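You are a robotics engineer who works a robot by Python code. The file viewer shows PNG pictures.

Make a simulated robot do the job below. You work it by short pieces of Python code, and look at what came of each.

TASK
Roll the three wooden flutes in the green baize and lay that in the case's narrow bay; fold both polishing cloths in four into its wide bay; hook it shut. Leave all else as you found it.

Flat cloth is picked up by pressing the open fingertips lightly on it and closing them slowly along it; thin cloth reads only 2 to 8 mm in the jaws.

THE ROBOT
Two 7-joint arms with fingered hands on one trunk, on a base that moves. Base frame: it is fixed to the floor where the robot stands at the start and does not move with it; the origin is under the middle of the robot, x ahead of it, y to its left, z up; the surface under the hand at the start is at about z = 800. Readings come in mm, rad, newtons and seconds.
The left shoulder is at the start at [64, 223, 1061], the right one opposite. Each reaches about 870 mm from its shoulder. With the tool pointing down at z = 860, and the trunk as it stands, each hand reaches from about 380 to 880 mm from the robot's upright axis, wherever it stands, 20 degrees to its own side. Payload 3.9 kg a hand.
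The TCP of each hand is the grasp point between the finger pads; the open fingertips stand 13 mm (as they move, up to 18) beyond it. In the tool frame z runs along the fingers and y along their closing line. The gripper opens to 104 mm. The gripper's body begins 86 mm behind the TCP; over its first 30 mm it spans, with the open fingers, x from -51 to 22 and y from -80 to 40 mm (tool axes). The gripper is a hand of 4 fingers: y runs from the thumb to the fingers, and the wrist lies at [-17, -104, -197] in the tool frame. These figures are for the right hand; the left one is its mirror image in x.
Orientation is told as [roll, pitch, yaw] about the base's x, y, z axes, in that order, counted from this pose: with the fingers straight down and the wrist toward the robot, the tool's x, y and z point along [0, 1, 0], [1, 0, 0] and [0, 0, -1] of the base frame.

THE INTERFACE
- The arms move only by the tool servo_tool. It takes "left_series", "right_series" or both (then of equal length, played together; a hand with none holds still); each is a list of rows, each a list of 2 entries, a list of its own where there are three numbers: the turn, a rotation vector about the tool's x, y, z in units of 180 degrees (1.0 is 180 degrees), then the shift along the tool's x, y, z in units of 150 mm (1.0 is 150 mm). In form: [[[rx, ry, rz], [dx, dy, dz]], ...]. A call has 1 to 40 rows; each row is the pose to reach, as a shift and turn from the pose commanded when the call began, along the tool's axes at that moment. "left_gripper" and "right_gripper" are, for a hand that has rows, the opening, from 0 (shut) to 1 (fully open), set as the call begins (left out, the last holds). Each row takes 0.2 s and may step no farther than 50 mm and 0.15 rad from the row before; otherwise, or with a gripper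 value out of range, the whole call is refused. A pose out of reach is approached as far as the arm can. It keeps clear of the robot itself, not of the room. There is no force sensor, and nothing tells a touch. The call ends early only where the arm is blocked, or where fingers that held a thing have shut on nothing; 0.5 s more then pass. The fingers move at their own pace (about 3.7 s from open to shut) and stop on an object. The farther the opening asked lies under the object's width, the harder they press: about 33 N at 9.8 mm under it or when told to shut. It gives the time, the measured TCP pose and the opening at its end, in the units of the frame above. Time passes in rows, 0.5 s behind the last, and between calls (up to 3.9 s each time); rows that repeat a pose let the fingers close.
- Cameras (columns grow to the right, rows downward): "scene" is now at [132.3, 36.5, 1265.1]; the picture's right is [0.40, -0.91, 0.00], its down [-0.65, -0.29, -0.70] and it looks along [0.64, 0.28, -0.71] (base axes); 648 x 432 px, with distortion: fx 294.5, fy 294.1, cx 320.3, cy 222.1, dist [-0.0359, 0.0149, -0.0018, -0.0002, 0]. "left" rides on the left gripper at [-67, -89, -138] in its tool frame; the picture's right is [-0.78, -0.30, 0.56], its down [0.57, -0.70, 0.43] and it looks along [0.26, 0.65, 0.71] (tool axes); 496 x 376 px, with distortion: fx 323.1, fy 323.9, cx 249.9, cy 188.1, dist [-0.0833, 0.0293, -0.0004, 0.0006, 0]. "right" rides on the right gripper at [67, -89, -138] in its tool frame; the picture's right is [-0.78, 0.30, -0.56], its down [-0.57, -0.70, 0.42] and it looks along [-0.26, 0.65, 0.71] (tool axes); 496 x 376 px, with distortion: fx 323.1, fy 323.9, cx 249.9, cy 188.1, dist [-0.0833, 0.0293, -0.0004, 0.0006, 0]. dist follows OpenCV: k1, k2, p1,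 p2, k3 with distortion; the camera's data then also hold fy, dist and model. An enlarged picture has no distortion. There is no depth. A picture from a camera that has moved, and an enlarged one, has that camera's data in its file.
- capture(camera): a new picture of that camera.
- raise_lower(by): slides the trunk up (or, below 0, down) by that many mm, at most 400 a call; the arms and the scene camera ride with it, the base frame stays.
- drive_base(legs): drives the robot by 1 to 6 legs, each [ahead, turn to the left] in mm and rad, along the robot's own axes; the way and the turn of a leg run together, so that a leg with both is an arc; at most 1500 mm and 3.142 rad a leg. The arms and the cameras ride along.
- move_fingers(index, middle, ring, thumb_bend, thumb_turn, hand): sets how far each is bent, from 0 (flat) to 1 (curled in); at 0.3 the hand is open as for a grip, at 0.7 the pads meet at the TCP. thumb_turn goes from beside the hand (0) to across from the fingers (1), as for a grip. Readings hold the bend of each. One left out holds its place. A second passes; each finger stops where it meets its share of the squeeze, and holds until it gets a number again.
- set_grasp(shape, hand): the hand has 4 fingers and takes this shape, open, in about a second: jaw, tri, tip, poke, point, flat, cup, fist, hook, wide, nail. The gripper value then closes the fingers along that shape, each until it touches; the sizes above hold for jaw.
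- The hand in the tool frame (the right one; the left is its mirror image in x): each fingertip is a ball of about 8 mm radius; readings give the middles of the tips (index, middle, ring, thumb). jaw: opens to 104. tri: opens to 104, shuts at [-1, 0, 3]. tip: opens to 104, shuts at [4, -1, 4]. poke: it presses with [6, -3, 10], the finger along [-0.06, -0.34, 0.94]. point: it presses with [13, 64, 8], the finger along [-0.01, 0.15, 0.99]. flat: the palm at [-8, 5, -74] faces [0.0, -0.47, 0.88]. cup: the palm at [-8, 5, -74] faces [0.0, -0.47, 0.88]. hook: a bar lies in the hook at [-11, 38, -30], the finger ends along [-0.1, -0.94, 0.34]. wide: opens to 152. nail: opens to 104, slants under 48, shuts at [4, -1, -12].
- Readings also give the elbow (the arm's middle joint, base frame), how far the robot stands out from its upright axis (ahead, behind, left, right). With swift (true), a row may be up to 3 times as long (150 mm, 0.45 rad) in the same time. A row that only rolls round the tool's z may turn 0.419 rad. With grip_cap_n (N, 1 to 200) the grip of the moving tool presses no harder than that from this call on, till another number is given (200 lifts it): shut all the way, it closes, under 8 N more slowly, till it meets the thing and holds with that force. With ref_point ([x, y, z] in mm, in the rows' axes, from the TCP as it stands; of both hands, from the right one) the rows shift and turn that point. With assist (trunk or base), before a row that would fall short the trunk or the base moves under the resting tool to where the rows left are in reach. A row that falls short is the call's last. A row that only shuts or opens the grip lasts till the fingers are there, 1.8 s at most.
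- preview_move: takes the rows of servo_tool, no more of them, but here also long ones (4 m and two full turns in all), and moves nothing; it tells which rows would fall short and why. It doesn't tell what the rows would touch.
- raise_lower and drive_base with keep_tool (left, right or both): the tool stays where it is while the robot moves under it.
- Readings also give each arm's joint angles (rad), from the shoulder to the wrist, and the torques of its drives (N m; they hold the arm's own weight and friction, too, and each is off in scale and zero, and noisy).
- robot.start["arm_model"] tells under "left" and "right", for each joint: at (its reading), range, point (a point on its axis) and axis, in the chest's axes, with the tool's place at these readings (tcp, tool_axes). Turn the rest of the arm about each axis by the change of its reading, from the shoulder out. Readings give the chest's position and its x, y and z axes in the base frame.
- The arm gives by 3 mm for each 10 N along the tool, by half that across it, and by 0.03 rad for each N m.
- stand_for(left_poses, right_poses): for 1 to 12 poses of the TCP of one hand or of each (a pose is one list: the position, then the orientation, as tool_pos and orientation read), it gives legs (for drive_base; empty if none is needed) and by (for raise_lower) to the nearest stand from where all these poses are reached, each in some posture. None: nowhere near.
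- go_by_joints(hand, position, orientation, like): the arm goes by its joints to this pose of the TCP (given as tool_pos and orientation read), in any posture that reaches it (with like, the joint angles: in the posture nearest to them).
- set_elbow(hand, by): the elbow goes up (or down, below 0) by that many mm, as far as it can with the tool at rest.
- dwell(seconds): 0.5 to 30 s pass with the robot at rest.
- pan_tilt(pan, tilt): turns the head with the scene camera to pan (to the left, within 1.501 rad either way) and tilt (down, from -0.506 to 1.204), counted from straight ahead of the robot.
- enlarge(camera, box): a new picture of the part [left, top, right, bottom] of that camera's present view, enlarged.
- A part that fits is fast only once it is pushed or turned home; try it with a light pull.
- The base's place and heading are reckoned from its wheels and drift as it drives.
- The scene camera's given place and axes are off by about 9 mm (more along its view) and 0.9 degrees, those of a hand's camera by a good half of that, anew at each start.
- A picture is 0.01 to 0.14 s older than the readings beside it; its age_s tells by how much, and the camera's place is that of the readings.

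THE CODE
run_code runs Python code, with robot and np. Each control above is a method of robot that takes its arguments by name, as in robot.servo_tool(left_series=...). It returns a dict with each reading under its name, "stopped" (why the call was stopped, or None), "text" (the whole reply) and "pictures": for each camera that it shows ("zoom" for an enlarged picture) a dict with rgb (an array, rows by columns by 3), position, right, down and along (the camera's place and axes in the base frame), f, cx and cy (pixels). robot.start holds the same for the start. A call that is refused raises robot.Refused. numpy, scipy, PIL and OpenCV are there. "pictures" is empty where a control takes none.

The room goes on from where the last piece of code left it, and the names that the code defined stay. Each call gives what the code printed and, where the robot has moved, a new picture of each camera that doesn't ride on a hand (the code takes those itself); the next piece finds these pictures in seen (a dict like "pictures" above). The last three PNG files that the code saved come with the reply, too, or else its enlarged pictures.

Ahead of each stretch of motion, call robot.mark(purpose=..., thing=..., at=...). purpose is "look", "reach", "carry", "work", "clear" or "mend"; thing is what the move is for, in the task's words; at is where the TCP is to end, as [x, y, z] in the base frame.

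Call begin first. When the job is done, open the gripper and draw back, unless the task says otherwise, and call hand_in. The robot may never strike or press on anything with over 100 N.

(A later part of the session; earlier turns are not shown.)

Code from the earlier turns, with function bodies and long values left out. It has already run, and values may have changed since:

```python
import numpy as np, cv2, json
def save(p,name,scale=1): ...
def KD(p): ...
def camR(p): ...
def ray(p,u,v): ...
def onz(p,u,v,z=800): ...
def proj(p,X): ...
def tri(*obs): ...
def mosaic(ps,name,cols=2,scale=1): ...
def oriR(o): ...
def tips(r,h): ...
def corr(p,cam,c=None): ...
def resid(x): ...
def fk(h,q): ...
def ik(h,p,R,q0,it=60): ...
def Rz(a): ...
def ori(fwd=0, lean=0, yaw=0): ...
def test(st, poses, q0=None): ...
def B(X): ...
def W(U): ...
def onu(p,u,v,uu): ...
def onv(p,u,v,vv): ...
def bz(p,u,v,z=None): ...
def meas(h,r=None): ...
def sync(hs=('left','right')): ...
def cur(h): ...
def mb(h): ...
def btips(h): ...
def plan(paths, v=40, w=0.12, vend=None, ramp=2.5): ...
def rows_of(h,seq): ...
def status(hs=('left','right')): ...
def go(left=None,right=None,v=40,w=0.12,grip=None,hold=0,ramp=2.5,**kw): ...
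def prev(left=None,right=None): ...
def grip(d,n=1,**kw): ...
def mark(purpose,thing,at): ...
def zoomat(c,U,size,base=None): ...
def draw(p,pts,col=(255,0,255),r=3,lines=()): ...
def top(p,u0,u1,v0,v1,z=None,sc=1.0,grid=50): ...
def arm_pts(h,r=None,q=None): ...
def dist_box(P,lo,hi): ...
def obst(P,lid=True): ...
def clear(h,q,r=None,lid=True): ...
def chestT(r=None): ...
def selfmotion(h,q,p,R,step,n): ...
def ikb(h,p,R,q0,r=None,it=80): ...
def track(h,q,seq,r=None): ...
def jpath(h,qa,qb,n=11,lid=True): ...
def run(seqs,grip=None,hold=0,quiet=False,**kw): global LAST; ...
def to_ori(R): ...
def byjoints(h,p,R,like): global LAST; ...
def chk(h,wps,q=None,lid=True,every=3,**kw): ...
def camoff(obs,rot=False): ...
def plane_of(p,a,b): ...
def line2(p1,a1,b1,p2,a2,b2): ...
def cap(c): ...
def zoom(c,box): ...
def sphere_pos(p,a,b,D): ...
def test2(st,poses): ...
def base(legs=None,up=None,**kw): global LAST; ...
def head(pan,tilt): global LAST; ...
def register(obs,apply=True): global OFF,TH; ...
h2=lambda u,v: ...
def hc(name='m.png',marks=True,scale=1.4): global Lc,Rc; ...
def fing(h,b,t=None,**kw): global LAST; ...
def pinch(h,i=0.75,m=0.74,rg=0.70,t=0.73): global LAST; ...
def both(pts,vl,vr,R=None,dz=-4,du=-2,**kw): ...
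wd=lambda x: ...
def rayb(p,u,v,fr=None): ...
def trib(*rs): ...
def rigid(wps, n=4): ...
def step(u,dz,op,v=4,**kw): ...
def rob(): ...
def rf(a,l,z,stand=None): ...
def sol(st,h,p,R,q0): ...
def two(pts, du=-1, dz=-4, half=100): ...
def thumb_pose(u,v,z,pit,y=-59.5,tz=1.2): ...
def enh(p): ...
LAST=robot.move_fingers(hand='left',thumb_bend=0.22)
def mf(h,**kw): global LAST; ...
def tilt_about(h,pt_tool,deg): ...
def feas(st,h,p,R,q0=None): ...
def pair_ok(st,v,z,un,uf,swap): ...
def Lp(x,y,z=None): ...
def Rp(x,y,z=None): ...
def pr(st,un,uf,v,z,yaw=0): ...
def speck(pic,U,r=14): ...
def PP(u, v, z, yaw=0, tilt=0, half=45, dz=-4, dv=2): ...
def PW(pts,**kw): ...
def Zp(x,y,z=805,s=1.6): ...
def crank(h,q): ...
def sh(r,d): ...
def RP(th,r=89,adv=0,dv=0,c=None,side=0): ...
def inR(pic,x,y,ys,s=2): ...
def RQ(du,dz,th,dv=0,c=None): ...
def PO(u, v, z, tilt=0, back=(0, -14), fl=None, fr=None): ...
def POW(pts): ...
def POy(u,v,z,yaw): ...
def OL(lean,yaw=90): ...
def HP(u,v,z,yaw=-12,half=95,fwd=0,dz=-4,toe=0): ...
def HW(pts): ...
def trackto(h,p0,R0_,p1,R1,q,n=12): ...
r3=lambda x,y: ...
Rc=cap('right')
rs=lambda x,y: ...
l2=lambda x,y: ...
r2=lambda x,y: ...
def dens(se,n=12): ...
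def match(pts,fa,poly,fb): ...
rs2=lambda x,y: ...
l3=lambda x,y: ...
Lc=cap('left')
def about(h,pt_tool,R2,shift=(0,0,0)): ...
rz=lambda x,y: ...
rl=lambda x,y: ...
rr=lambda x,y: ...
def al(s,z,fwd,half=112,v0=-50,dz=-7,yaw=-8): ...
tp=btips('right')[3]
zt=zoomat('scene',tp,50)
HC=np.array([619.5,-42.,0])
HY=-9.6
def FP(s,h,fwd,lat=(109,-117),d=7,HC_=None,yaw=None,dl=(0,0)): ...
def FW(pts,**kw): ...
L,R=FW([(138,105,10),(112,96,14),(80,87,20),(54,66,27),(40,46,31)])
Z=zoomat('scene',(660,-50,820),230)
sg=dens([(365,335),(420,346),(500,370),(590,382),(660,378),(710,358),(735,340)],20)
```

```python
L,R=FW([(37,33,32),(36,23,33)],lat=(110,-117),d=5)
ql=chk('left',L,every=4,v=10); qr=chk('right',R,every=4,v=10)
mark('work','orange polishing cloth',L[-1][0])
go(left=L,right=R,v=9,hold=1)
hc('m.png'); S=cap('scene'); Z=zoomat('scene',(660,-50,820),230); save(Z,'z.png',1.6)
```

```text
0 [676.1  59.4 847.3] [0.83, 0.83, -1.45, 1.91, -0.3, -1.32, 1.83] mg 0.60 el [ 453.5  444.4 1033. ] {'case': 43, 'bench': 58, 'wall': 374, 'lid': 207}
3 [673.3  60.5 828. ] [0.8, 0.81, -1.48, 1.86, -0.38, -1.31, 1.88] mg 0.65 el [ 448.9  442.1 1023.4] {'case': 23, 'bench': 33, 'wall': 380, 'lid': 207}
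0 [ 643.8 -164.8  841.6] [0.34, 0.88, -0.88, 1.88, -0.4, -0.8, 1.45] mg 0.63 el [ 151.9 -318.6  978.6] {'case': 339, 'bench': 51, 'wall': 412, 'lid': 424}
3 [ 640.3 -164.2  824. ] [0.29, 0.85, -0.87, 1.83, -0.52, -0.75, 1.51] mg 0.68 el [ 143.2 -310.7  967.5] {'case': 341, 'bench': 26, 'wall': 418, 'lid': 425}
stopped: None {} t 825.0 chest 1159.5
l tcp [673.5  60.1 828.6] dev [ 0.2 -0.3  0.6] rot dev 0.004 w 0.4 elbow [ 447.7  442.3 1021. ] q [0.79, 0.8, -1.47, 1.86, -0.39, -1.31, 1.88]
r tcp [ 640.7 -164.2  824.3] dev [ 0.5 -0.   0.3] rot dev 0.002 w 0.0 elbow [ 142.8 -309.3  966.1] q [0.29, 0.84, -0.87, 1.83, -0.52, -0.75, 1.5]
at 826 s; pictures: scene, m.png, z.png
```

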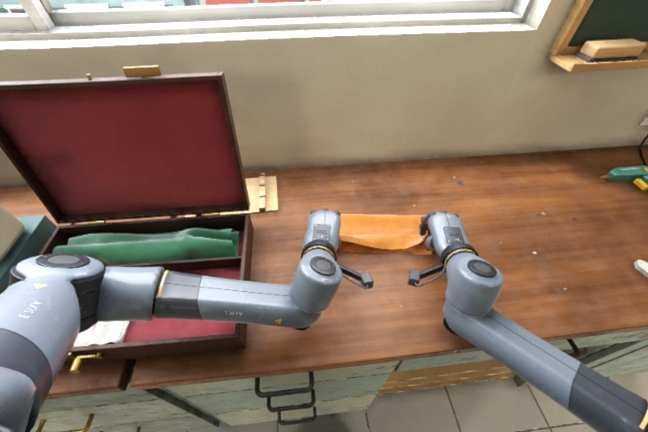

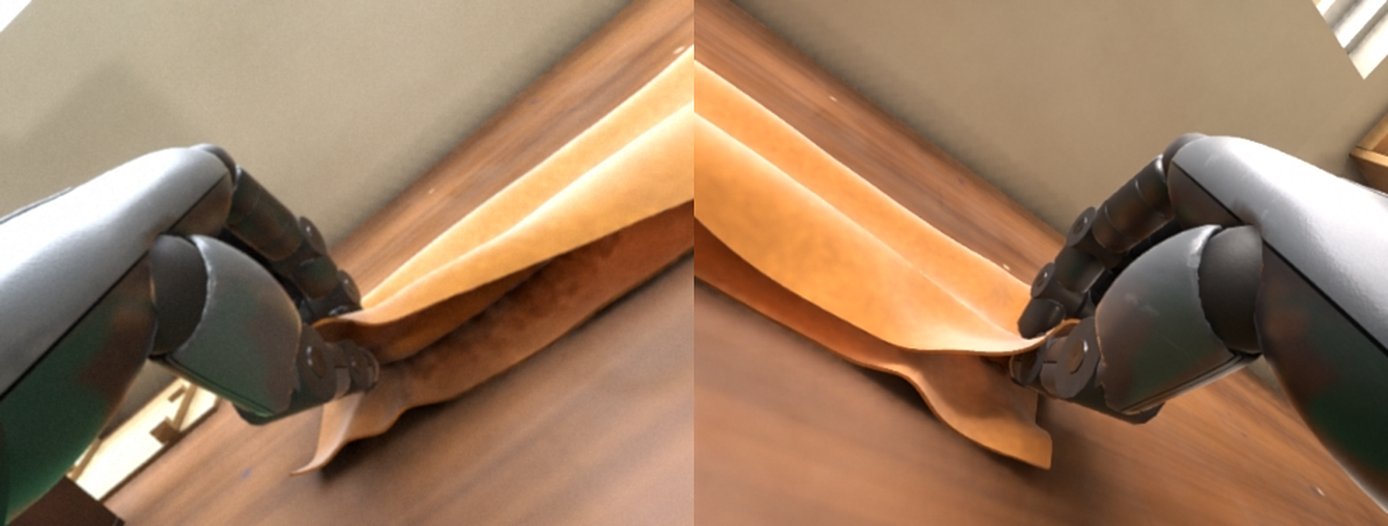

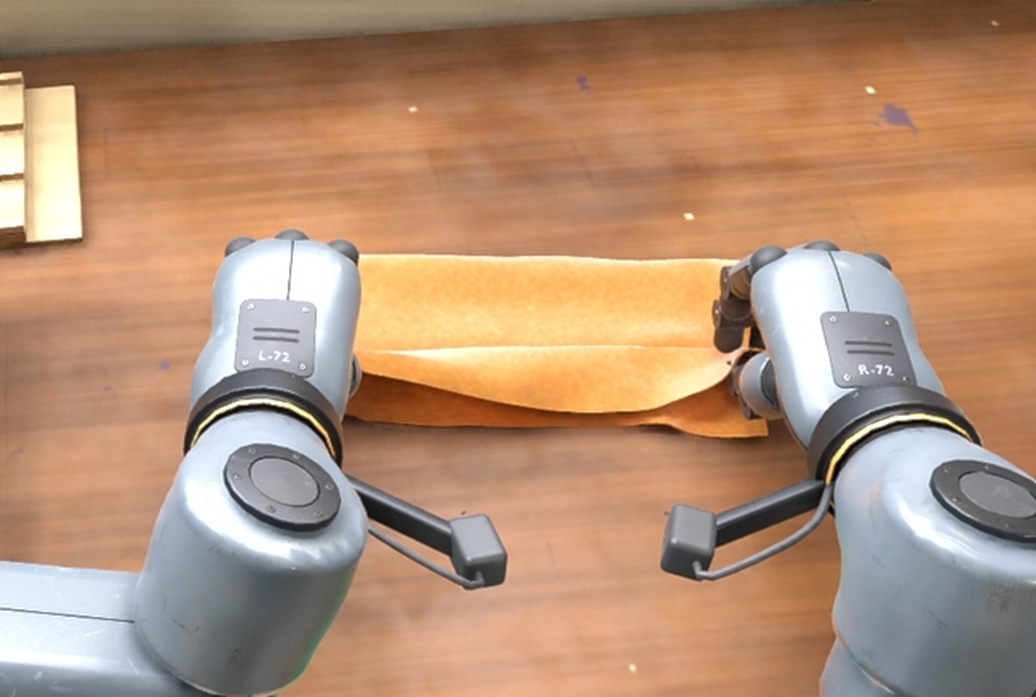

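```python
L,R=FW([(18,23,33),(-6,27,32)],lat=(114,-121),d=3)
L2,R2=FW([(-22,60,22),(-10,110,10)],lat=(125,-130),d=0)
ql=chk('left',L+L2,every=3,v=12); qr=chk('right',R+R2,every=3,v=12)
mark('clear','orange polishing cloth',L2[-1][0])
mf('left',index=0.58,middle=0.58,ring=0.58,thumb_bend=0.68); mf('right',index=0.58,middle=0.58,ring=0.58,thumb_bend=0.68)
go(left=L+L2,right=R+R2,v=[8,10,18,24],hold=1)
hc('m.png'); S=cap('scene'); Z=zoomat('scene',(660,-50,820),230); save(Z,'z.png',1.6)
```

```text
0 [669.1  62.6 828. ] [0.78, 0.81, -1.47, 1.87, -0.39, -1.32, 1.88] mg 0.64 el [ 446.2  444.8 1021.4] {'case': 21, 'bench': 33, 'wall': 384, 'lid': 209}
3 [637.4  70.3 830.4] [0.75, 0.84, -1.49, 1.97, -0.42, -1.38, 1.87] mg 0.54 el [ 438.8  455.4 1018.9] {'case': 21, 'bench': 38, 'wall': 415, 'lid': 232}
6 [619.7  83.3 855.9] [0.76, 0.92, -1.42, 2.15, -0.21, -1.42, 1.76] mg 0.37 el [ 439.9  472.7 1037.4] {'case': 60, 'bench': 90, 'wall': 419, 'lid': 237}
9 [621.3  84.6 890.9] [0.84, 0.97, -1.29, 2.24, 0.12, -1.46, 1.64] mg 0.28 el [ 451.5  474.2 1061.6] {'case': 117, 'bench': 157, 'wall': 399, 'lid': 228}
12 [630.5  82.9 915. ] [0.9, 0.98, -1.21, 2.24, 0.33, -1.48, 1.56] mg 0.28 el [ 461.1  469.5 1077.8] {'case': 153, 'bench': 199, 'wall': 377, 'lid': 216}
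0 [ 635.8 -164.5  824. ] [0.27, 0.85, -0.87, 1.84, -0.53, -0.75, 1.51] mg 0.67 el [ 138.6 -310.9  966.9] {'case': 341, 'bench': 26, 'wall': 423, 'lid': 427}
3 [ 605.1 -162.3  825.6] [0.2, 0.91, -0.85, 1.94, -0.55, -0.78, 1.52] mg 0.57 el [ 114.2 -318.1  972.1] {'case': 343, 'bench': 29, 'wall': 453, 'lid': 442}
6 [ 580.6 -164.1  845.3] [0.21, 1.02, -0.86, 2.11, -0.32, -0.88, 1.41] mg 0.40 el [ 109.4 -338.4  998.6] {'case': 345, 'bench': 72, 'wall': 468, 'lid': 457}
9 [ 576.8 -167.6  877.6] [0.35, 1.12, -0.84, 2.23, 0.06, -1.03, 1.27] mg 0.29 el [ 131.8 -357.  1033.4] {'case': 355, 'bench': 138, 'wall': 454, 'lid': 459}
12 [ 585.7 -168.5  907.2] [0.5, 1.14, -0.81, 2.24, 0.37, -1.14, 1.16] mg 0.27 el [ 160.4 -362.7 1055.7] {'case': 371, 'bench': 192, 'wall': 429, 'lid': 452}
13 [ 588.  -168.5  911. ] [0.52, 1.14, -0.81, 2.24, 0.4, -1.16, 1.15] mg 0.28 el [ 164.9 -362.7 1057.9] {'case': 373, 'bench': 199, 'wall': 425, 'lid': 450}
None 21.7 [[-8.5, 24.2, 4.1], [11.4, 23.2, 4.6], [31.8, 24.3, -0.1], [0.5, -11.0, 2.7]] [0.57, 0.57, 0.58, 0.68, 1.0] [ 0.4 -0.2  0.8]
None 22.3 [[8.9, 25.0, 3.6], [-11.2, 24.7, 4.3], [-32.6, 24.9, -0.3], [-0.3, -11.7, 2.8]] [0.57, 0.57, 0.57, 0.68, 1.0] [ 0.4 -0.2  0.3]
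stopped: None {} t 830.6 chest 1160.0
l tcp [630.4  82.2 915.4] dev [-0.1 -0.7  0.4] rot dev 0.004 w 21.8 elbow [ 461.3  469.3 1079. ] q [0.9, 0.98, -1.21, 2.24, 0.34, -1.47, 1.57]
r tcp [ 588.  -168.4  911.4] dev [0.1 0.1 0.4] rot dev 0.001 w 22.1 elbow [ 164.9 -363.1 1060. ] q [0.52, 1.14, -0.82, 2.24, 0.4, -1.16, 1.15]
at 831 s; pictures: scene, m.png, z.png
```

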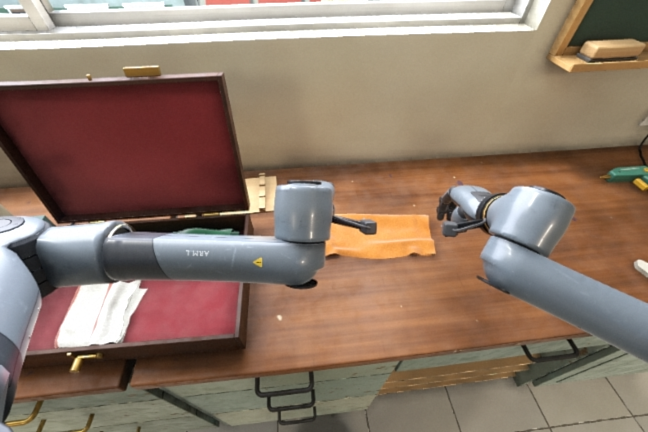

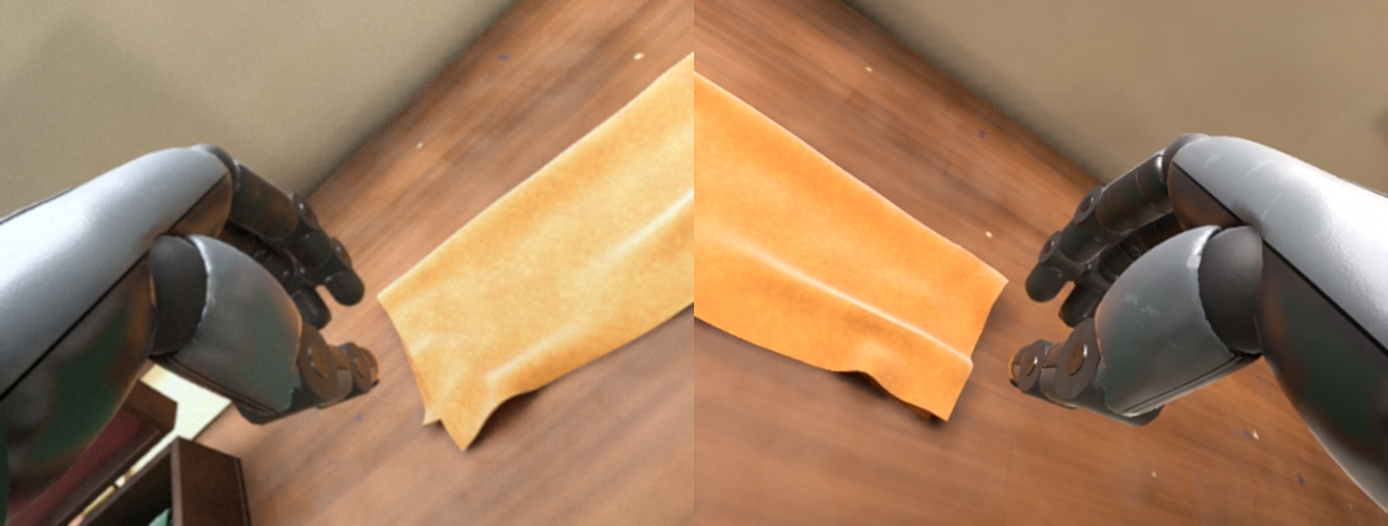

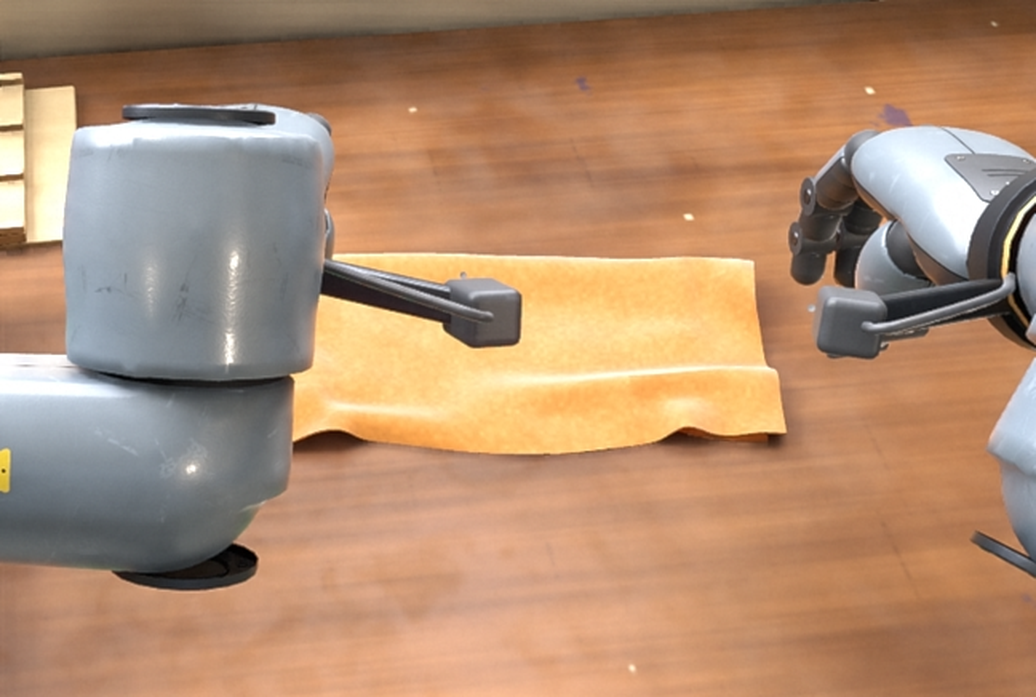

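```python
zl=zoom('left',[240,180,440,332]); save(zl,'z.png',2.0)
print('left cam: fold corner',Lp(377,297,810),'top corner',Lp(465,451,808),'bottom corner',Lp(423,425,808),'edge',Lp(402,340,807),Lp(420,385,805),'hem',Lp(510,398,812),Lp(690,305,806),'fold',Lp(500,202,810),Lp(690,57,810))
print('right cam: fold corner',Rp(1008,281,806),'top corner',Rp(947,421,806),'hem',Rp(700,320,802),'fold',Rp(700,76,806))
print('scene: fold',Zp(340,253,805),Zp(755,261,805),'top corner',Zp(787,433,804),'bottom',Zp(768,440,800),'hem',Zp(540,453,799),Zp(400,443,799),Zp(295,441,803))
```

```text
left cam: fold corner [752.2  81.8 810. ] top corner [621.2  87.8 808. ] bottom corner [648.5 100.4 808. ] edge [707.7  84.2 807. ] [672.8  90.4 805. ] hem [626.1  52.2 812. ] [607.3 -40.2 806. ] fold [740.3 -26.8 810. ] [ 722.1 -173.5  810. ]
right cam: fold corner [ 714.3 -199.9  806. ] top corner [ 595.4 -177.1  806. ] hem [598.6 -47.6 802. ] fold [741.3  35.8 806. ]
scene: fold [750.7  30.  805. ] [ 718.7 -206.1  805. ] top corner [ 601.1 -181.1  804. ] bottom [ 600.5 -172.   800. ] hem [605.9 -53.4 799. ] [619.7  17.  799. ] [624.1  71.2 803. ]
at 831 s; pictures: z.png
```

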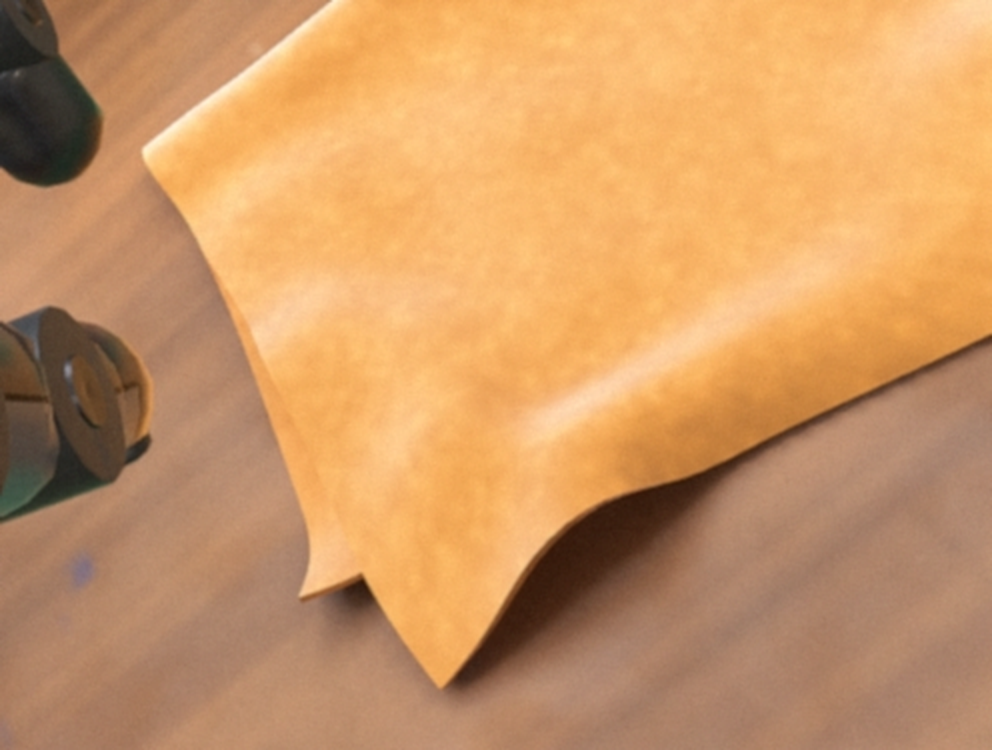

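```python
print(B(LAST['chest position']),LAST['stands out'],LAST['robot x, y, heading'])
yw=-11
cE=np.array([655,-190.]); ev=np.array([np.sin(np.radians(-yw)),np.cos(np.radians(yw))])
c=cE+ev*42
l,r=PP(c[0],c[1],816,yw,half=44,dv=0)
print(l[0],r[0])
cp=B(LAST['chest position'])
for hd in (-0.252,-0.35,-0.47,-0.55):
  for zc in (1160,1100):
    st=(cp[0],cp[1],hd,zc); o=[]
    for h,(p,Rr),q in (('left',l,[0.98,0.6,-0.85,1.2,1.6,-1.2,-0.9]),('right',r,[0.9,0.6,-1.1,1.7,1.3,-1.0,-0.4])):
        ok,qq,mg=feas(st,h,p,Rr,np.array(q)); o.append((ok,np.round(qq,2).tolist()))
    print(hd,zc,o)
```

```text
[  84.1  137.6 1160. ] [620.0, 240.0, 480.0, 540.0] [19.8, 155.5, 0.118]
[ 706.2 -157.2  816. ] [ 619.8 -140.4  812. ]
-0.252 1160 [(np.False_, [1.46, -0.18, -0.84, 0.09, 1.65, -1.06, -1.21]), (np.True_, [0.83, 0.81, -0.83, 1.46, 1.69, -1.23, -1.06])]
-0.252 1100 [(np.False_, [1.52, -0.12, -0.82, 0.17, 1.63, -1.15, -1.12]), (np.True_, [0.9, 0.89, -0.81, 1.55, 1.76, -1.28, -0.98])]
-0.35 1160 [(np.True_, [1.28, 0.08, -0.84, 0.49, 1.53, -1.08, -1.01]), (np.True_, [0.94, 0.66, -0.88, 1.34, 1.68, -1.26, -1.1])]
-0.35 1100 [(np.True_, [1.27, 0.22, -0.87, 0.78, 1.52, -1.15, -0.82]), (np.True_, [1.01, 0.74, -0.87, 1.43, 1.75, -1.31, -1.01])]
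-0.47 1160 [(np.True_, [1.07, 0.38, -0.85, 0.95, 1.45, -1.08, -0.78]), (np.True_, [1.05, 0.46, -0.93, 1.15, 1.67, -1.3, -1.17])]
-0.47 1100 [(np.True_, [1.13, 0.47, -0.85, 1.08, 1.49, -1.14, -0.67]), (np.True_, [1.12, 0.54, -0.92, 1.25, 1.73, -1.34, -1.08])]
-0.55 1160 [(np.True_, [0.98, 0.53, -0.83, 1.12, 1.44, -1.07, -0.71]), (np.True_, [1.13, 0.31, -0.95, 0.98, 1.67, -1.32, -1.24])]
-0.55 1100 [(np.True_, [1.04, 0.61, -0.83, 1.22, 1.48, -1.13, -0.61]), (np.True_, [1.19, 0.39, -0.94, 1.11, 1.73, -1.36, -1.13])]
at 831 s; pictures: none, as the robot has not moved
```

```python
mark('reach','orange polishing cloth',(706,-157,860))
base(legs=[[0,-0.225]])
S=cap('scene'); save(S,'s.png',2)
```

```text
None
robot [ 83.2 137.4] heading -0.465 chest 1160.0 [620.0, 240.0, 480.0, 540.0]
at 832 s; pictures: scene, s.png
```

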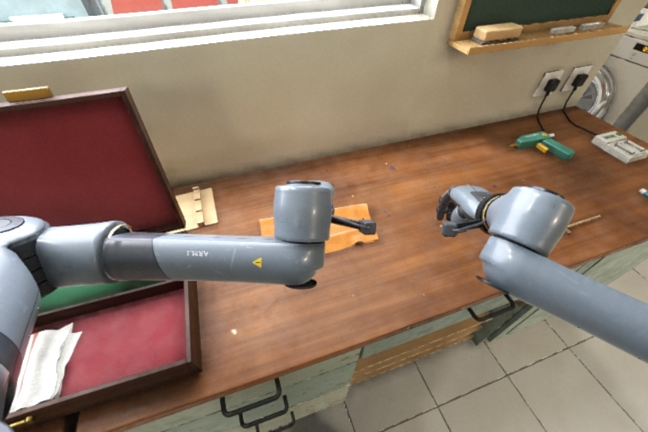

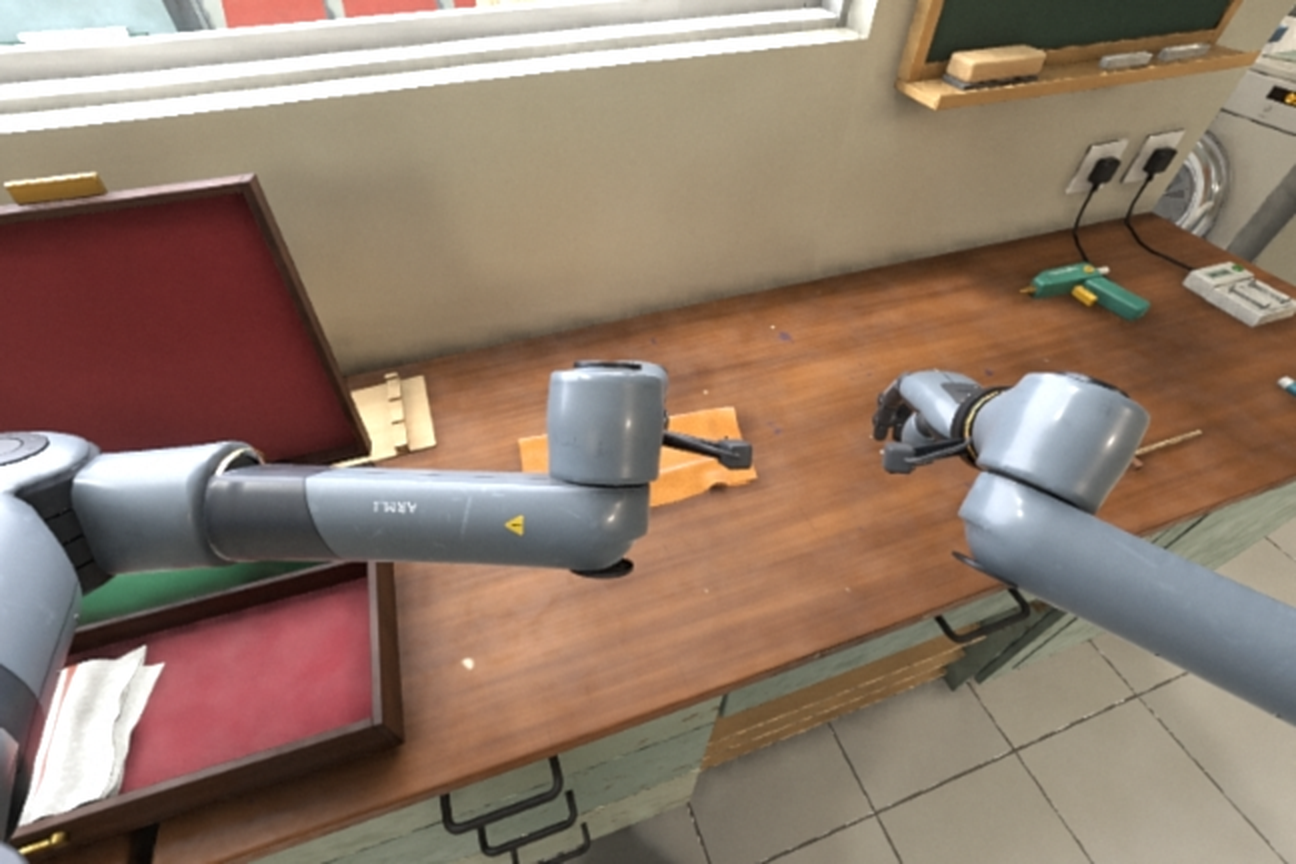

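```python
def rereg(Us=((764,-183.5),(489.3,179.7)),apply=True):
    obs=[]
    for U in Us:
        z=zoomat('scene',(U[0],U[1],797),45); x,y,s=speck(z,U,130); print(U,round(x),round(y),round(s)); obs.append((z,x,y,U))
    register(obs,apply); sync(); print(rob())
rereg()
status()
Z=zoomat('scene',(655,-150,800),110); save(Z,'z.png',1.6); hc('m.png')
```

```text
(764, -183.5) 389 330 109
(489.3, 179.7) 304 224 97
dTH -0.0589 OFF [-33.2  28.6   0. ] scale 0.9676 res [[-6.0, 4.2], [6.0, -4.2]]
(array([ 91.3, 104.4]), np.float64(-0.4064147274456845))
l tcp [623.4 -34.1 914.9] dev [0. 0. 0.] rot dev 0.000 w 21.8 elbow [ 515.7  374.4 1079.2] q [0.9, 0.98, -1.21, 2.24, 0.34, -1.47, 1.57]
r tcp [ 542.9 -275.8  911.1] dev [0. 0. 0.] rot dev 0.000 w 22.1 elbow [  94.3 -402.9 1060. ] q [0.52, 1.14, -0.81, 2.24, 0.4, -1.15, 1.15]
at 832 s; pictures: z.png, m.png
```

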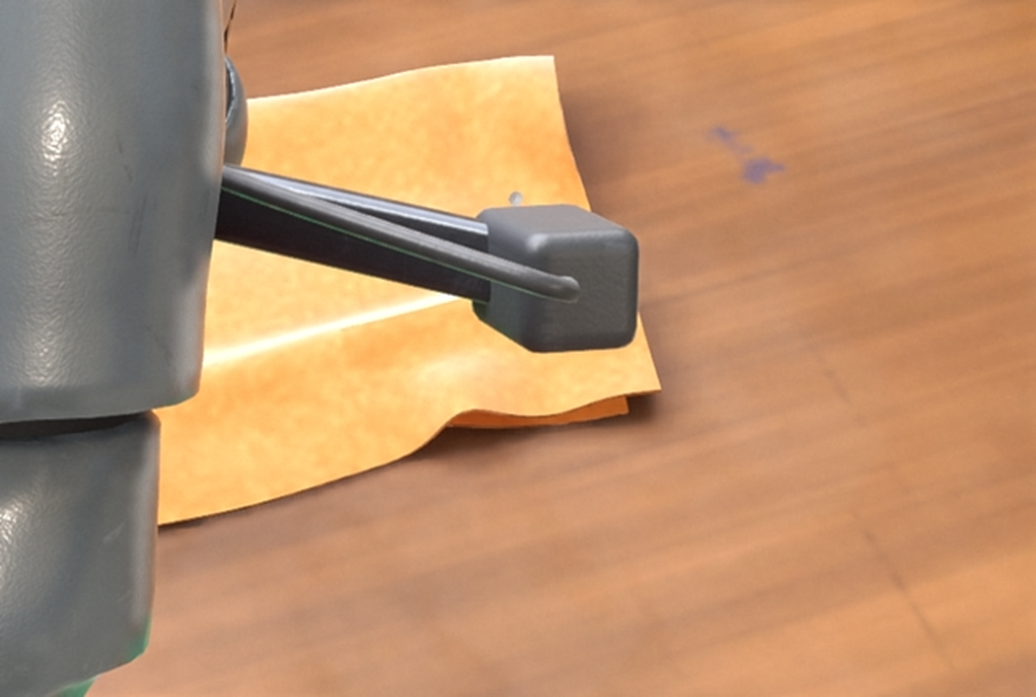

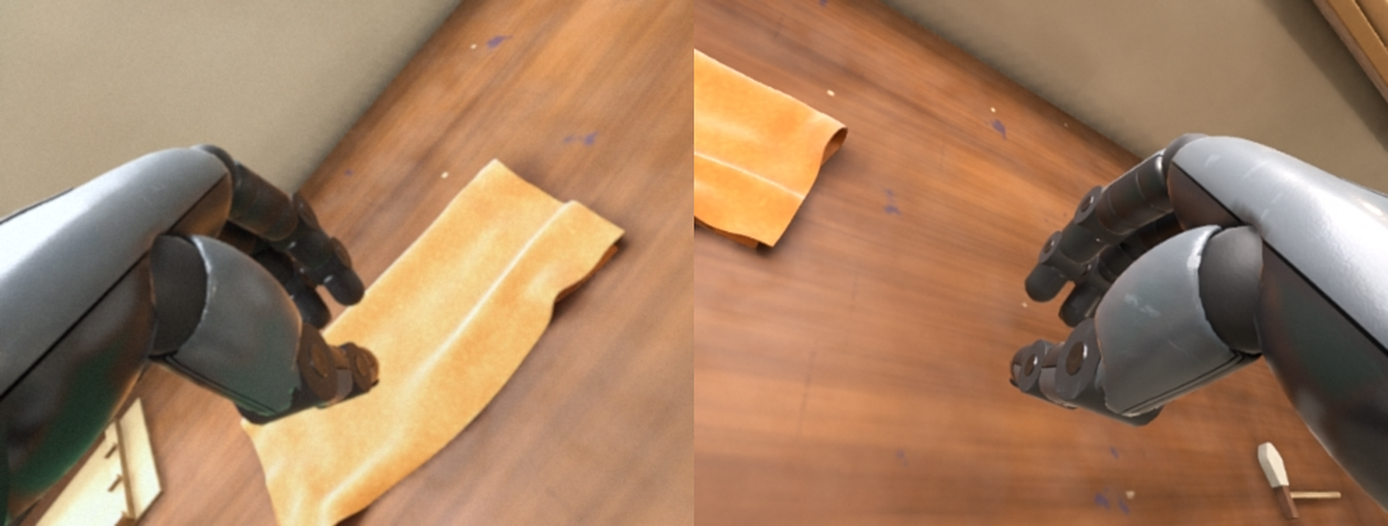

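```python
z1=zoomat('scene',(764,-183.5,797),45); z2=zoomat('scene',(489.3,179.7,797),45); z3=zoomat('scene',(437,244.5,854),45); mosaic([z1,z2,z3],'z.png',scale=0.8)
```

```text
at 832 s; pictures: z.png
```

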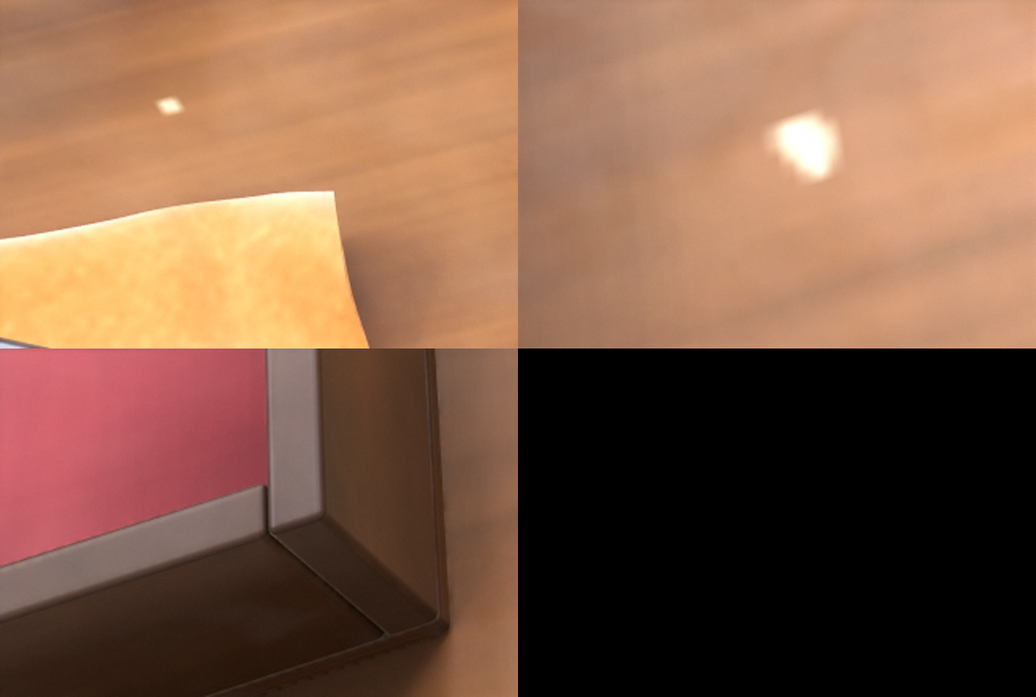

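```python
register([(z1,170/0.8,105/0.8,(764,-183.5)),(z2,(805-518.4)/0.8,147/0.8,(489.3,179.7)),(z3,327/0.8,(518-348.8)/0.8,(437,244.5,854))]); sync(); print(rob()); status()
rz=lambda x,y: rayb(Z,x/1.6,y/1.6); rl=lambda x,y: rayb(Lc,x/1.4,y/1.4); rr=lambda x,y: rayb(Rc,(x-694.4)/1.4,y/1.4)
print('fold corner',trib(rz(553,56),rl(496,159),rr(845,127)))
print('top corner',trib(rz(661,389),rl(625,231),rr(772,246)))
print('bottom corner',Zp(627,412,800),Lp(617,246,804),Rp(757,248,800))
print('L cam: end',Lp(496,159,816),Lp(540,187,807),Lp(573,201,812),Lp(625,231,811),'fold',Lp(400,265,814),'hem',Lp(552,300,815),Lp(520,370,805))
print('R cam: end',Rp(845,127,812),Rp(818,175,802),Rp(772,246,806),'fold',Rp(770,90,812),'hem',Rp(700,224,806))
```

```text
dTH 0.0687 OFF [-4.6 -3.8  0. ] scale 1.0041 res [[1.1, -0.8], [0.0, 1.1], [-1.1, -0.3]]
(array([ 83.7, 138.6]), np.float64(-0.4751016529011157))
l tcp [605.1 -36.1 914.9] dev [0. 0. 0.] rot dev 0.000 w 21.8 elbow [ 525.7  378.8 1079.2] q [0.9, 0.98, -1.21, 2.24, 0.34, -1.47, 1.57]
r tcp [ 508.2 -271.7  911.1] dev [0. 0. 0.] rot dev 0.000 w 22.1 elbow [  51.9 -367.7 1060. ] q [0.52, 1.14, -0.81, 2.24, 0.4, -1.15, 1.15]
fold corner (array([ 706.9, -195.3,  816.5]), [3.2, 3.4, 4.3])
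top corner (array([ 598.8, -176.4,  806.7]), [2.9, 4.4, 4.6])
bottom corner [ 599.5 -171.3  800. ] [ 603.5 -167.4  804. ] [ 594.3 -168.6  800. ]
L cam: end [ 711.9 -195.5  816. ] [ 670.8 -188.2  807. ] [ 639.3 -182.   812. ] [ 601.2 -173.9  811. ] fold [721.7 -92.2 814. ] hem [ 608.  -119.7  815. ] [603.3 -80.1 805. ]
R cam: end [ 706.2 -194.3  812. ] [ 661.7 -187.4  802. ] [ 594. -175.  806.] fold [ 710.2 -143.8  812. ] hem [ 594.4 -140.8  806. ]
at 832 s; pictures: none, as the robot has not moved
```

```python
yw=-10.6; E=np.array([598,-173.,0]); Q=Rz(np.radians(yw))
pl_=E+Q@[102,42,0]; pr_=E+Q@[24,49,0]; print(pl_,pr_)
OLf=ori(0.5,0,yw-90); ORt=ori(0.8,0,yw+90)
L=[((660,-55,905),ori(5,0,-65)),(pl_+[0,15,875],OLf),(pl_+[0,0,845],OLf)]
R=[((555,-225,900),ori(5,0,35)),(pr_+[-15,-15,870],ORt),(pr_+[0,0,841],ORt)]
pl=plan({'left':L,'right':R},v=26,w=0.13)
for (p,Rr),(p2,R2) in zip(pl['left'][::2],pl['right'][::2]): print(p.round(0),(p+Rr@[-67,-89,-138]).round(0),'|',p2.round(0),(p2+R2@[67,-89,-138]).round(0),round(np.linalg.norm(p+Rr@[-67,-89,-138]-(p2+R2@[67,-89,-138]))))
ql=chk('left',L,every=4,v=26,w=0.13); qr=chk('right',R,every=4,v=26,w=0.13)
prev([pl['left'][i] for i in range(len(pl['left']))],[pl['right'][i] for i in range(len(pl['right']))])
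```

```text
[ 706.  -150.5    0. ] [ 630.6 -129.3    0. ]
[608. -36. 915.] [ 479.  -51. 1036.] | [ 510. -271.  911.] [ 427. -171. 1032.] 131
[619. -38. 914.] [ 492.  -33. 1037.] | [ 518. -265.  910.] [ 418. -185. 1033.] 170
[633. -42. 912.] [ 510.  -16. 1037.] | [ 529. -254.  908.] [ 415. -201. 1033.] 208
[646. -48. 909.] [ 532.   -2. 1036.] | [ 541. -240.  904.] [ 421. -216. 1032.] 241
[660. -55. 905.] [ 557.    8. 1035.] | [ 555. -225.  900.] [ 435. -228. 1030.] 266
[675. -69. 901.] [ 586.    9. 1033.] | [ 569. -207.  896.] [ 454. -237. 1027.] 279
[689. -91. 895.] [ 618.    0. 1029.] | [ 584. -186.  890.] [ 481. -240. 1024.] 277
[ 704. -123.  883.] [ 651.  -23. 1020.] | [ 605. -157.  878.] [ 520. -231. 1014.] 247
[ 706. -147.  854.] [657. -46. 991.] | [ 627. -133.  849.] [ 544. -210.  986.] 199
0 [608.9 -36.2 914.8] [0.9, 1.0, -1.2, 2.24, 0.36, -1.41, 1.52] mg 0.28 el [ 525.7  385.7 1083.2] {'case': 165, 'bench': 200, 'wall': 385, 'lid': 199}
4 [644.7 -46.7 909.2] [0.97, 1.14, -1.19, 2.1, 0.7, -0.89, 0.97] mg 0.41 el [ 525.8  409.5 1119.6] {'case': 184, 'bench': 211, 'wall': 309, 'lid': 199}
8 [682.6 -80.7 897.7] [1.2, 1.02, -1.28, 1.73, 1.47, -0.71, -0.01] mg 0.78 el [ 547.4  354.5 1148.1] {'case': 225, 'bench': 205, 'wall': 227, 'lid': 157}
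12 [ 706.  -146.7  854.6] [1.26, 0.6, -1.22, 1.12, 1.82, -0.92, -0.7] mg 1.01 el [ 544.6  238.9 1117.6] {'case': 217, 'bench': 165, 'wall': 169, 'lid': 166}
13 [ 706.  -150.5  845. ] [1.25, 0.58, -1.22, 1.08, 1.82, -0.91, -0.72] mg 0.98 el [ 542.3  232.3 1112.9] {'case': 213, 'bench': 155, 'wall': 169, 'lid': 170}
0 [ 509.7 -270.9  911.1] [0.53, 1.16, -0.81, 2.23, 0.44, -1.11, 1.11] mg 0.28 el [  50.4 -368.6 1063.6] {'case': 445, 'bench': 203, 'wall': 502, 'lid': 561}
4 [ 528.5 -254.   907.6] [0.67, 1.23, -0.86, 2.13, 0.91, -0.81, 0.54] mg 0.38 el [  63.2 -378.7 1096.4] {'case': 481, 'bench': 208, 'wall': 474, 'lid': 572}
8 [ 555.4 -224.6  899.9] [0.89, 1.11, -0.94, 1.9, 1.5, -0.84, -0.23] mg 0.61 el [ 120.3 -374.6 1106.4] {'case': 504, 'bench': 204, 'wall': 419, 'lid': 549}
12 [ 584.  -185.8  889.9] [1.04, 0.84, -0.96, 1.57, 1.79, -1.13, -0.82] mg 0.87 el [ 199.  -342.7 1096.3] {'case': 495, 'bench': 198, 'wall': 351, 'lid': 499}
16 [ 626.9 -132.8  849.4] [1.16, 0.51, -1.02, 1.17, 1.81, -1.27, -1.15] mg 0.73 el [ 275.1 -276.7 1085.6] {'case': 431, 'bench': 159, 'wall': 285, 'lid': 418}
17 [ 630.6 -129.3  841. ] [1.16, 0.48, -1.02, 1.13, 1.8, -1.27, -1.16] mg 0.74 el [ 279.3 -270.3 1082.9] {'case': 425, 'bench': 151, 'wall': 281, 'lid': 412}
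every row is in reach
left fingertips at the last pose, as now bent (base frame): [[703.0, 92.0, 841.0], [723.0, 96.0, 841.0], [743.0, 101.0, 845.0], [705.0, 129.0, 842.0]]
right fingertips at the last pose, as now bent (base frame): [[615.0, 133.0, 837.0], [635.0, 137.0, 837.0], [655.0, 141.0, 841.0], [631.0, 99.0, 838.0]]
at 832 s; pictures: scene
```

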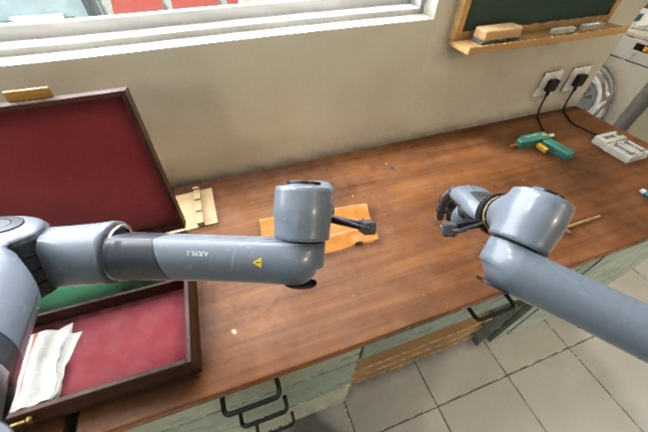

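```python
pl_=E+Q@[107,42,0]; pr_=E+Q@[24,49,0]; print(pl_,pr_)
OLf=ori(0.5,0,yw-90); ORt=ori(0.8,-5,yw+90)
L=[((662,-55,905),ori(5,0,-65)),(pl_+[0,15,875],OLf),(pl_+[0,0,842],OLf)]
R=[((555,-225,900),ori(5,0,35)),(pr_+[-15,-15,870],ORt),(pr_+[0,0,838],ORt)]
mark('reach','orange polishing cloth',pl_+[0,0,815])
go(left=L,right=R,v=26,w=0.13,grip={'left':49,'right':58},hold=1)
hc('m.png'); print(btips('left').round(1)); print(btips('right').round(1))
```

```text
[ 710.9 -151.4    0. ] [ 630.6 -129.3    0. ]
stopped: None {} t 836.0 chest 1159.9
l tcp [ 711.1 -150.9  841.3] dev [ 0.2  0.5 -0.7] rot dev 0.004 w 48.2 elbow [ 538.4  227.3 1104. ] q [1.23, 0.55, -1.16, 1.04, 1.76, -0.95, -0.73]
r tcp [ 630.1 -129.3  836.9] dev [-0.5 -0.  -1.1] rot dev 0.004 w 58.0 elbow [ 262.3 -282.8 1070. ] q [1.09, 0.53, -0.99, 1.26, 1.72, -1.2, -1.14]
[[ 694.8 -180.5  837.8]
 [ 716.1 -183.7  837.6]
 [ 736.9 -188.5  842.1]
 [ 717.  -118.2  838.2]]
[[ 627.9  -92.3  832.4]
 [ 647.3  -94.2  833.9]
 [ 669.4  -99.3  840. ]
 [ 623.3 -166.4  833.1]]
at 836 s; pictures: scene, m.png
```

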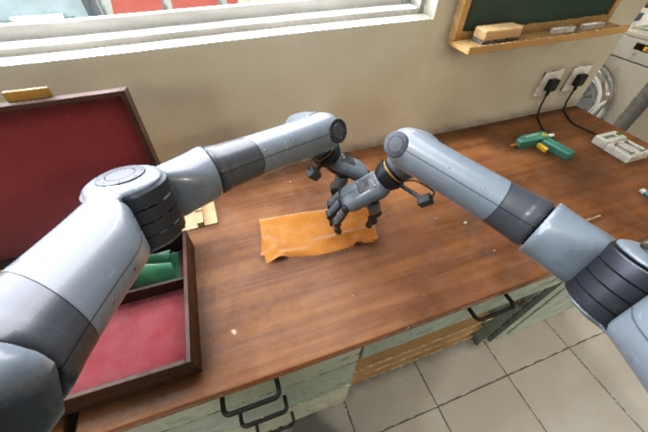

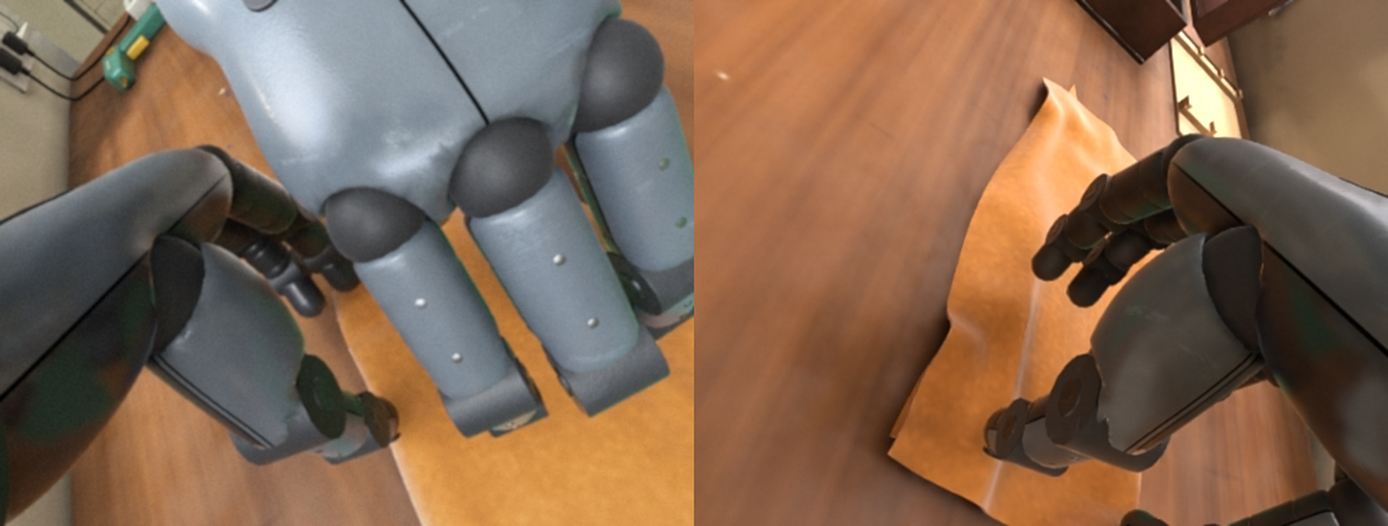

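```python
loc=lambda X: (Q.T@(np.array(X,float)-E)).round(1)
print('tips L',[loc(t).tolist() for t in btips('left')]); print('tips R',[loc(t).tolist() for t in btips('right')])
print('R cam: top corner',loc(Rp(888,455,806)),'bottom corner',loc(Rp(890,437,801)),'bottom hem',loc(Rp(915,385,801)),'end',loc(Rp(940,486,804)),loc(Rp(985,512,808)),'top hem',loc(Rp(947,300,806)),loc(Rp(975,205,801)),'fold',loc(Rp(1141,490,808)))
print('L cam: fold',[loc(Lp(x,y,812)).tolist() for x,y in ((338,310),(365,385),(420,520))])
Z=zoomat('scene',(655,-150,810),90); save(Z,'z.png',1.6)
```

```text
tips L [[96.5, 10.4, 837.8], [118.0, 11.2, 837.6], [139.3, 10.3, 842.1], [106.9, 75.7, 838.2]]
tips R [[14.5, 84.8, 832.4], [34.0, 86.5, 833.9], [56.6, 85.5, 840.0], [23.6, 11.1, 833.1]]
R cam: top corner [ -3.5  -5.8 806. ] bottom corner [ -4.4   0.9 801. ] bottom hem [ -5.4  21.8 801. ] end [ 19.7  -5.9 804. ] [ 38.6  -7.1 808. ] top hem [-12.3  57.7 806. ] [-22.9 115.1 801. ] fold [116.4  34.3 808. ]
L cam: fold [[114.9, 4.9, 812.0], [115.0, 46.6, 812.0], [113.1, 103.1, 812.0]]
at 836 s; pictures: z.png
```

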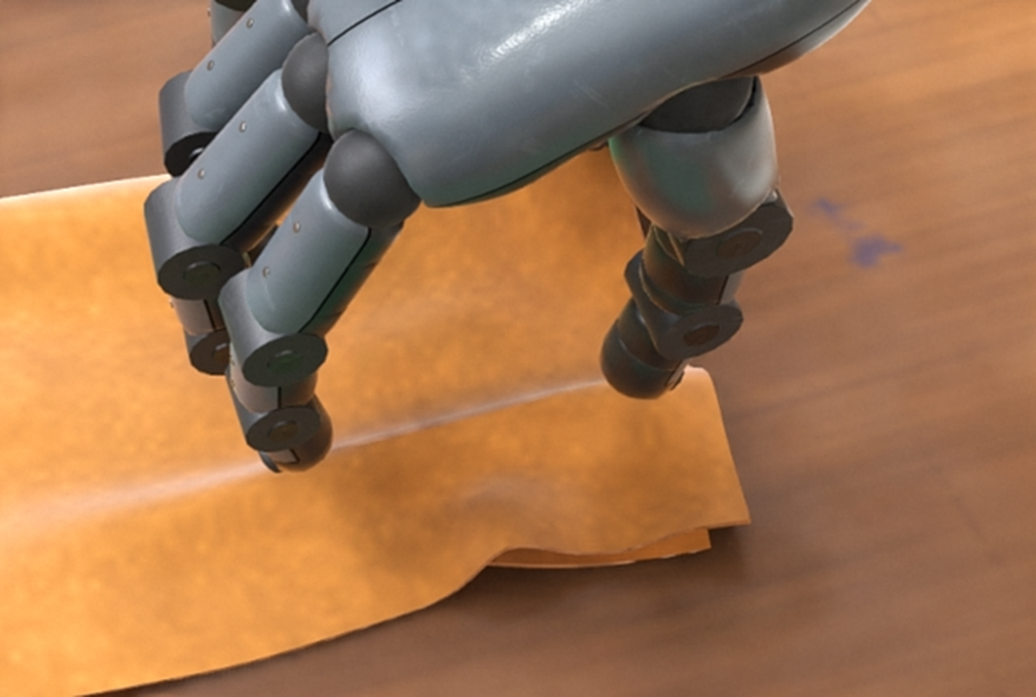

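```python
pl_=E+Q@[104,42,815]; pr_=E+Q@[21,49,811]
mark('reach','orange polishing cloth',pl_)
go(left=[(pl_,OLf)],right=[(pr_,ORt)],v=12,hold=1)
print(btips('left').round(1)); print(btips('right').round(1))
Z=zoomat('scene',(655,-150,810),90); save(Z,'z.png',1.4)
```

```text
stopped: None {} t 837.1 chest 1160.4
l tcp [ 707.9 -151.3  819. ] dev [-0.1 -0.5  4. ] rot dev 0.006 w 48.2 elbow [ 535.5  222.2 1095.8] q [1.21, 0.52, -1.19, 1.0, 1.79, -0.9, -0.77]
r tcp [ 627.2 -128.5  814.1] dev [-0.5  0.2  3.1] rot dev 0.008 w 57.7 elbow [ 261.8 -279.3 1062.8] q [1.08, 0.51, -1.03, 1.23, 1.72, -1.16, -1.18]
[[ 691.7 -181.   815.6]
 [ 713.  -184.2  815.5]
 [ 733.7 -188.9  820.1]
 [ 713.8 -118.7  815.7]]
[[ 625.   -91.6  809.4]
 [ 644.4  -93.5  811. ]
 [ 666.4  -98.6  817.3]
 [ 620.3 -165.7  810.4]]
at 837 s; pictures: scene, z.png
```

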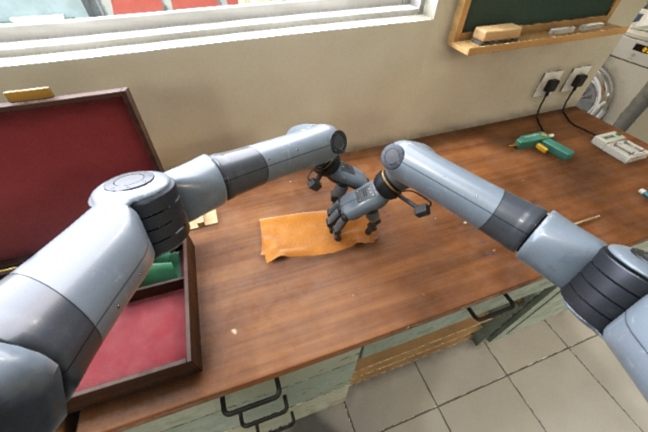

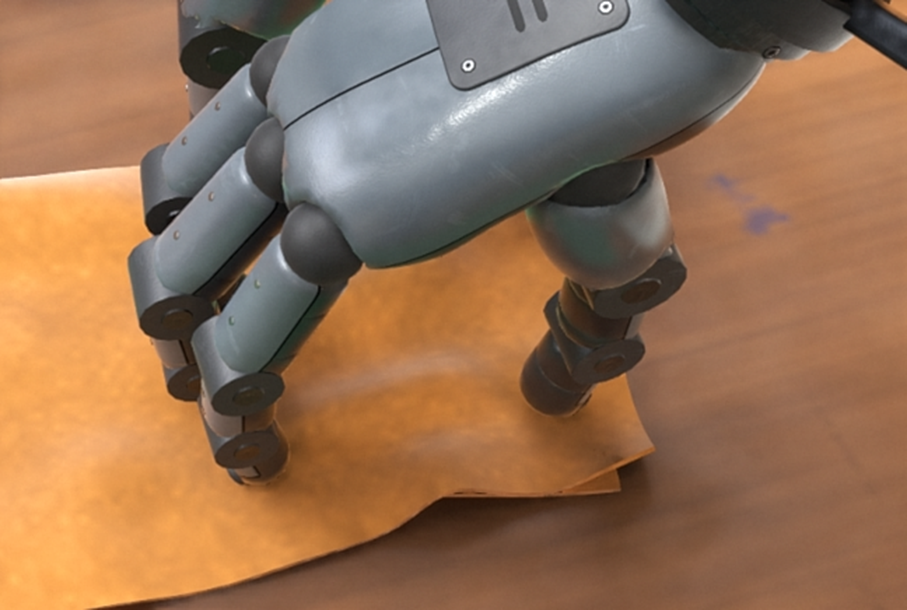

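```python
grip({'left':13,'right':13},n=8); pinch('left'); pinch('right')
hc('m.png'); Z=zoomat('scene',(655,-130,815),90); save(Z,'z.png',1.4)
```

```text
stopped: None {} t 840.1 chest 1160.2
l tcp [ 707.3 -151.8  818.9] dev [-0.7 -1.   3.9] rot dev 0.005 w 9.2 elbow [ 535.5  222.2 1095.8] q [1.21, 0.52, -1.2, 1.0, 1.79, -0.9, -0.77]
r tcp [ 627.1 -128.6  814. ] dev [-0.6  0.1  3. ] rot dev 0.005 w 4.1 elbow [ 261.8 -279.3 1062.8] q [1.07, 0.51, -1.02, 1.23, 1.72, -1.16, -1.18]
None 3.4 [[-6.3, 5.4, 1.0], [10.8, 4.0, -0.9], [30.4, 8.1, 0.1], [-1.1, -10.8, 2.8]] [0.72, 0.72, 0.7, 0.68, 1.0] [-0.8 -0.5  4.2]
None 4.1 [[6.6, 6.5, 0.6], [-11.1, 4.2, 1.3], [-30.1, 8.5, 0.9], [0.0, -11.5, 3.2]] [0.72, 0.72, 0.69, 0.69, 1.0] [-0.4  0.   3.4]
at 842 s; pictures: scene, m.png, z.png
```

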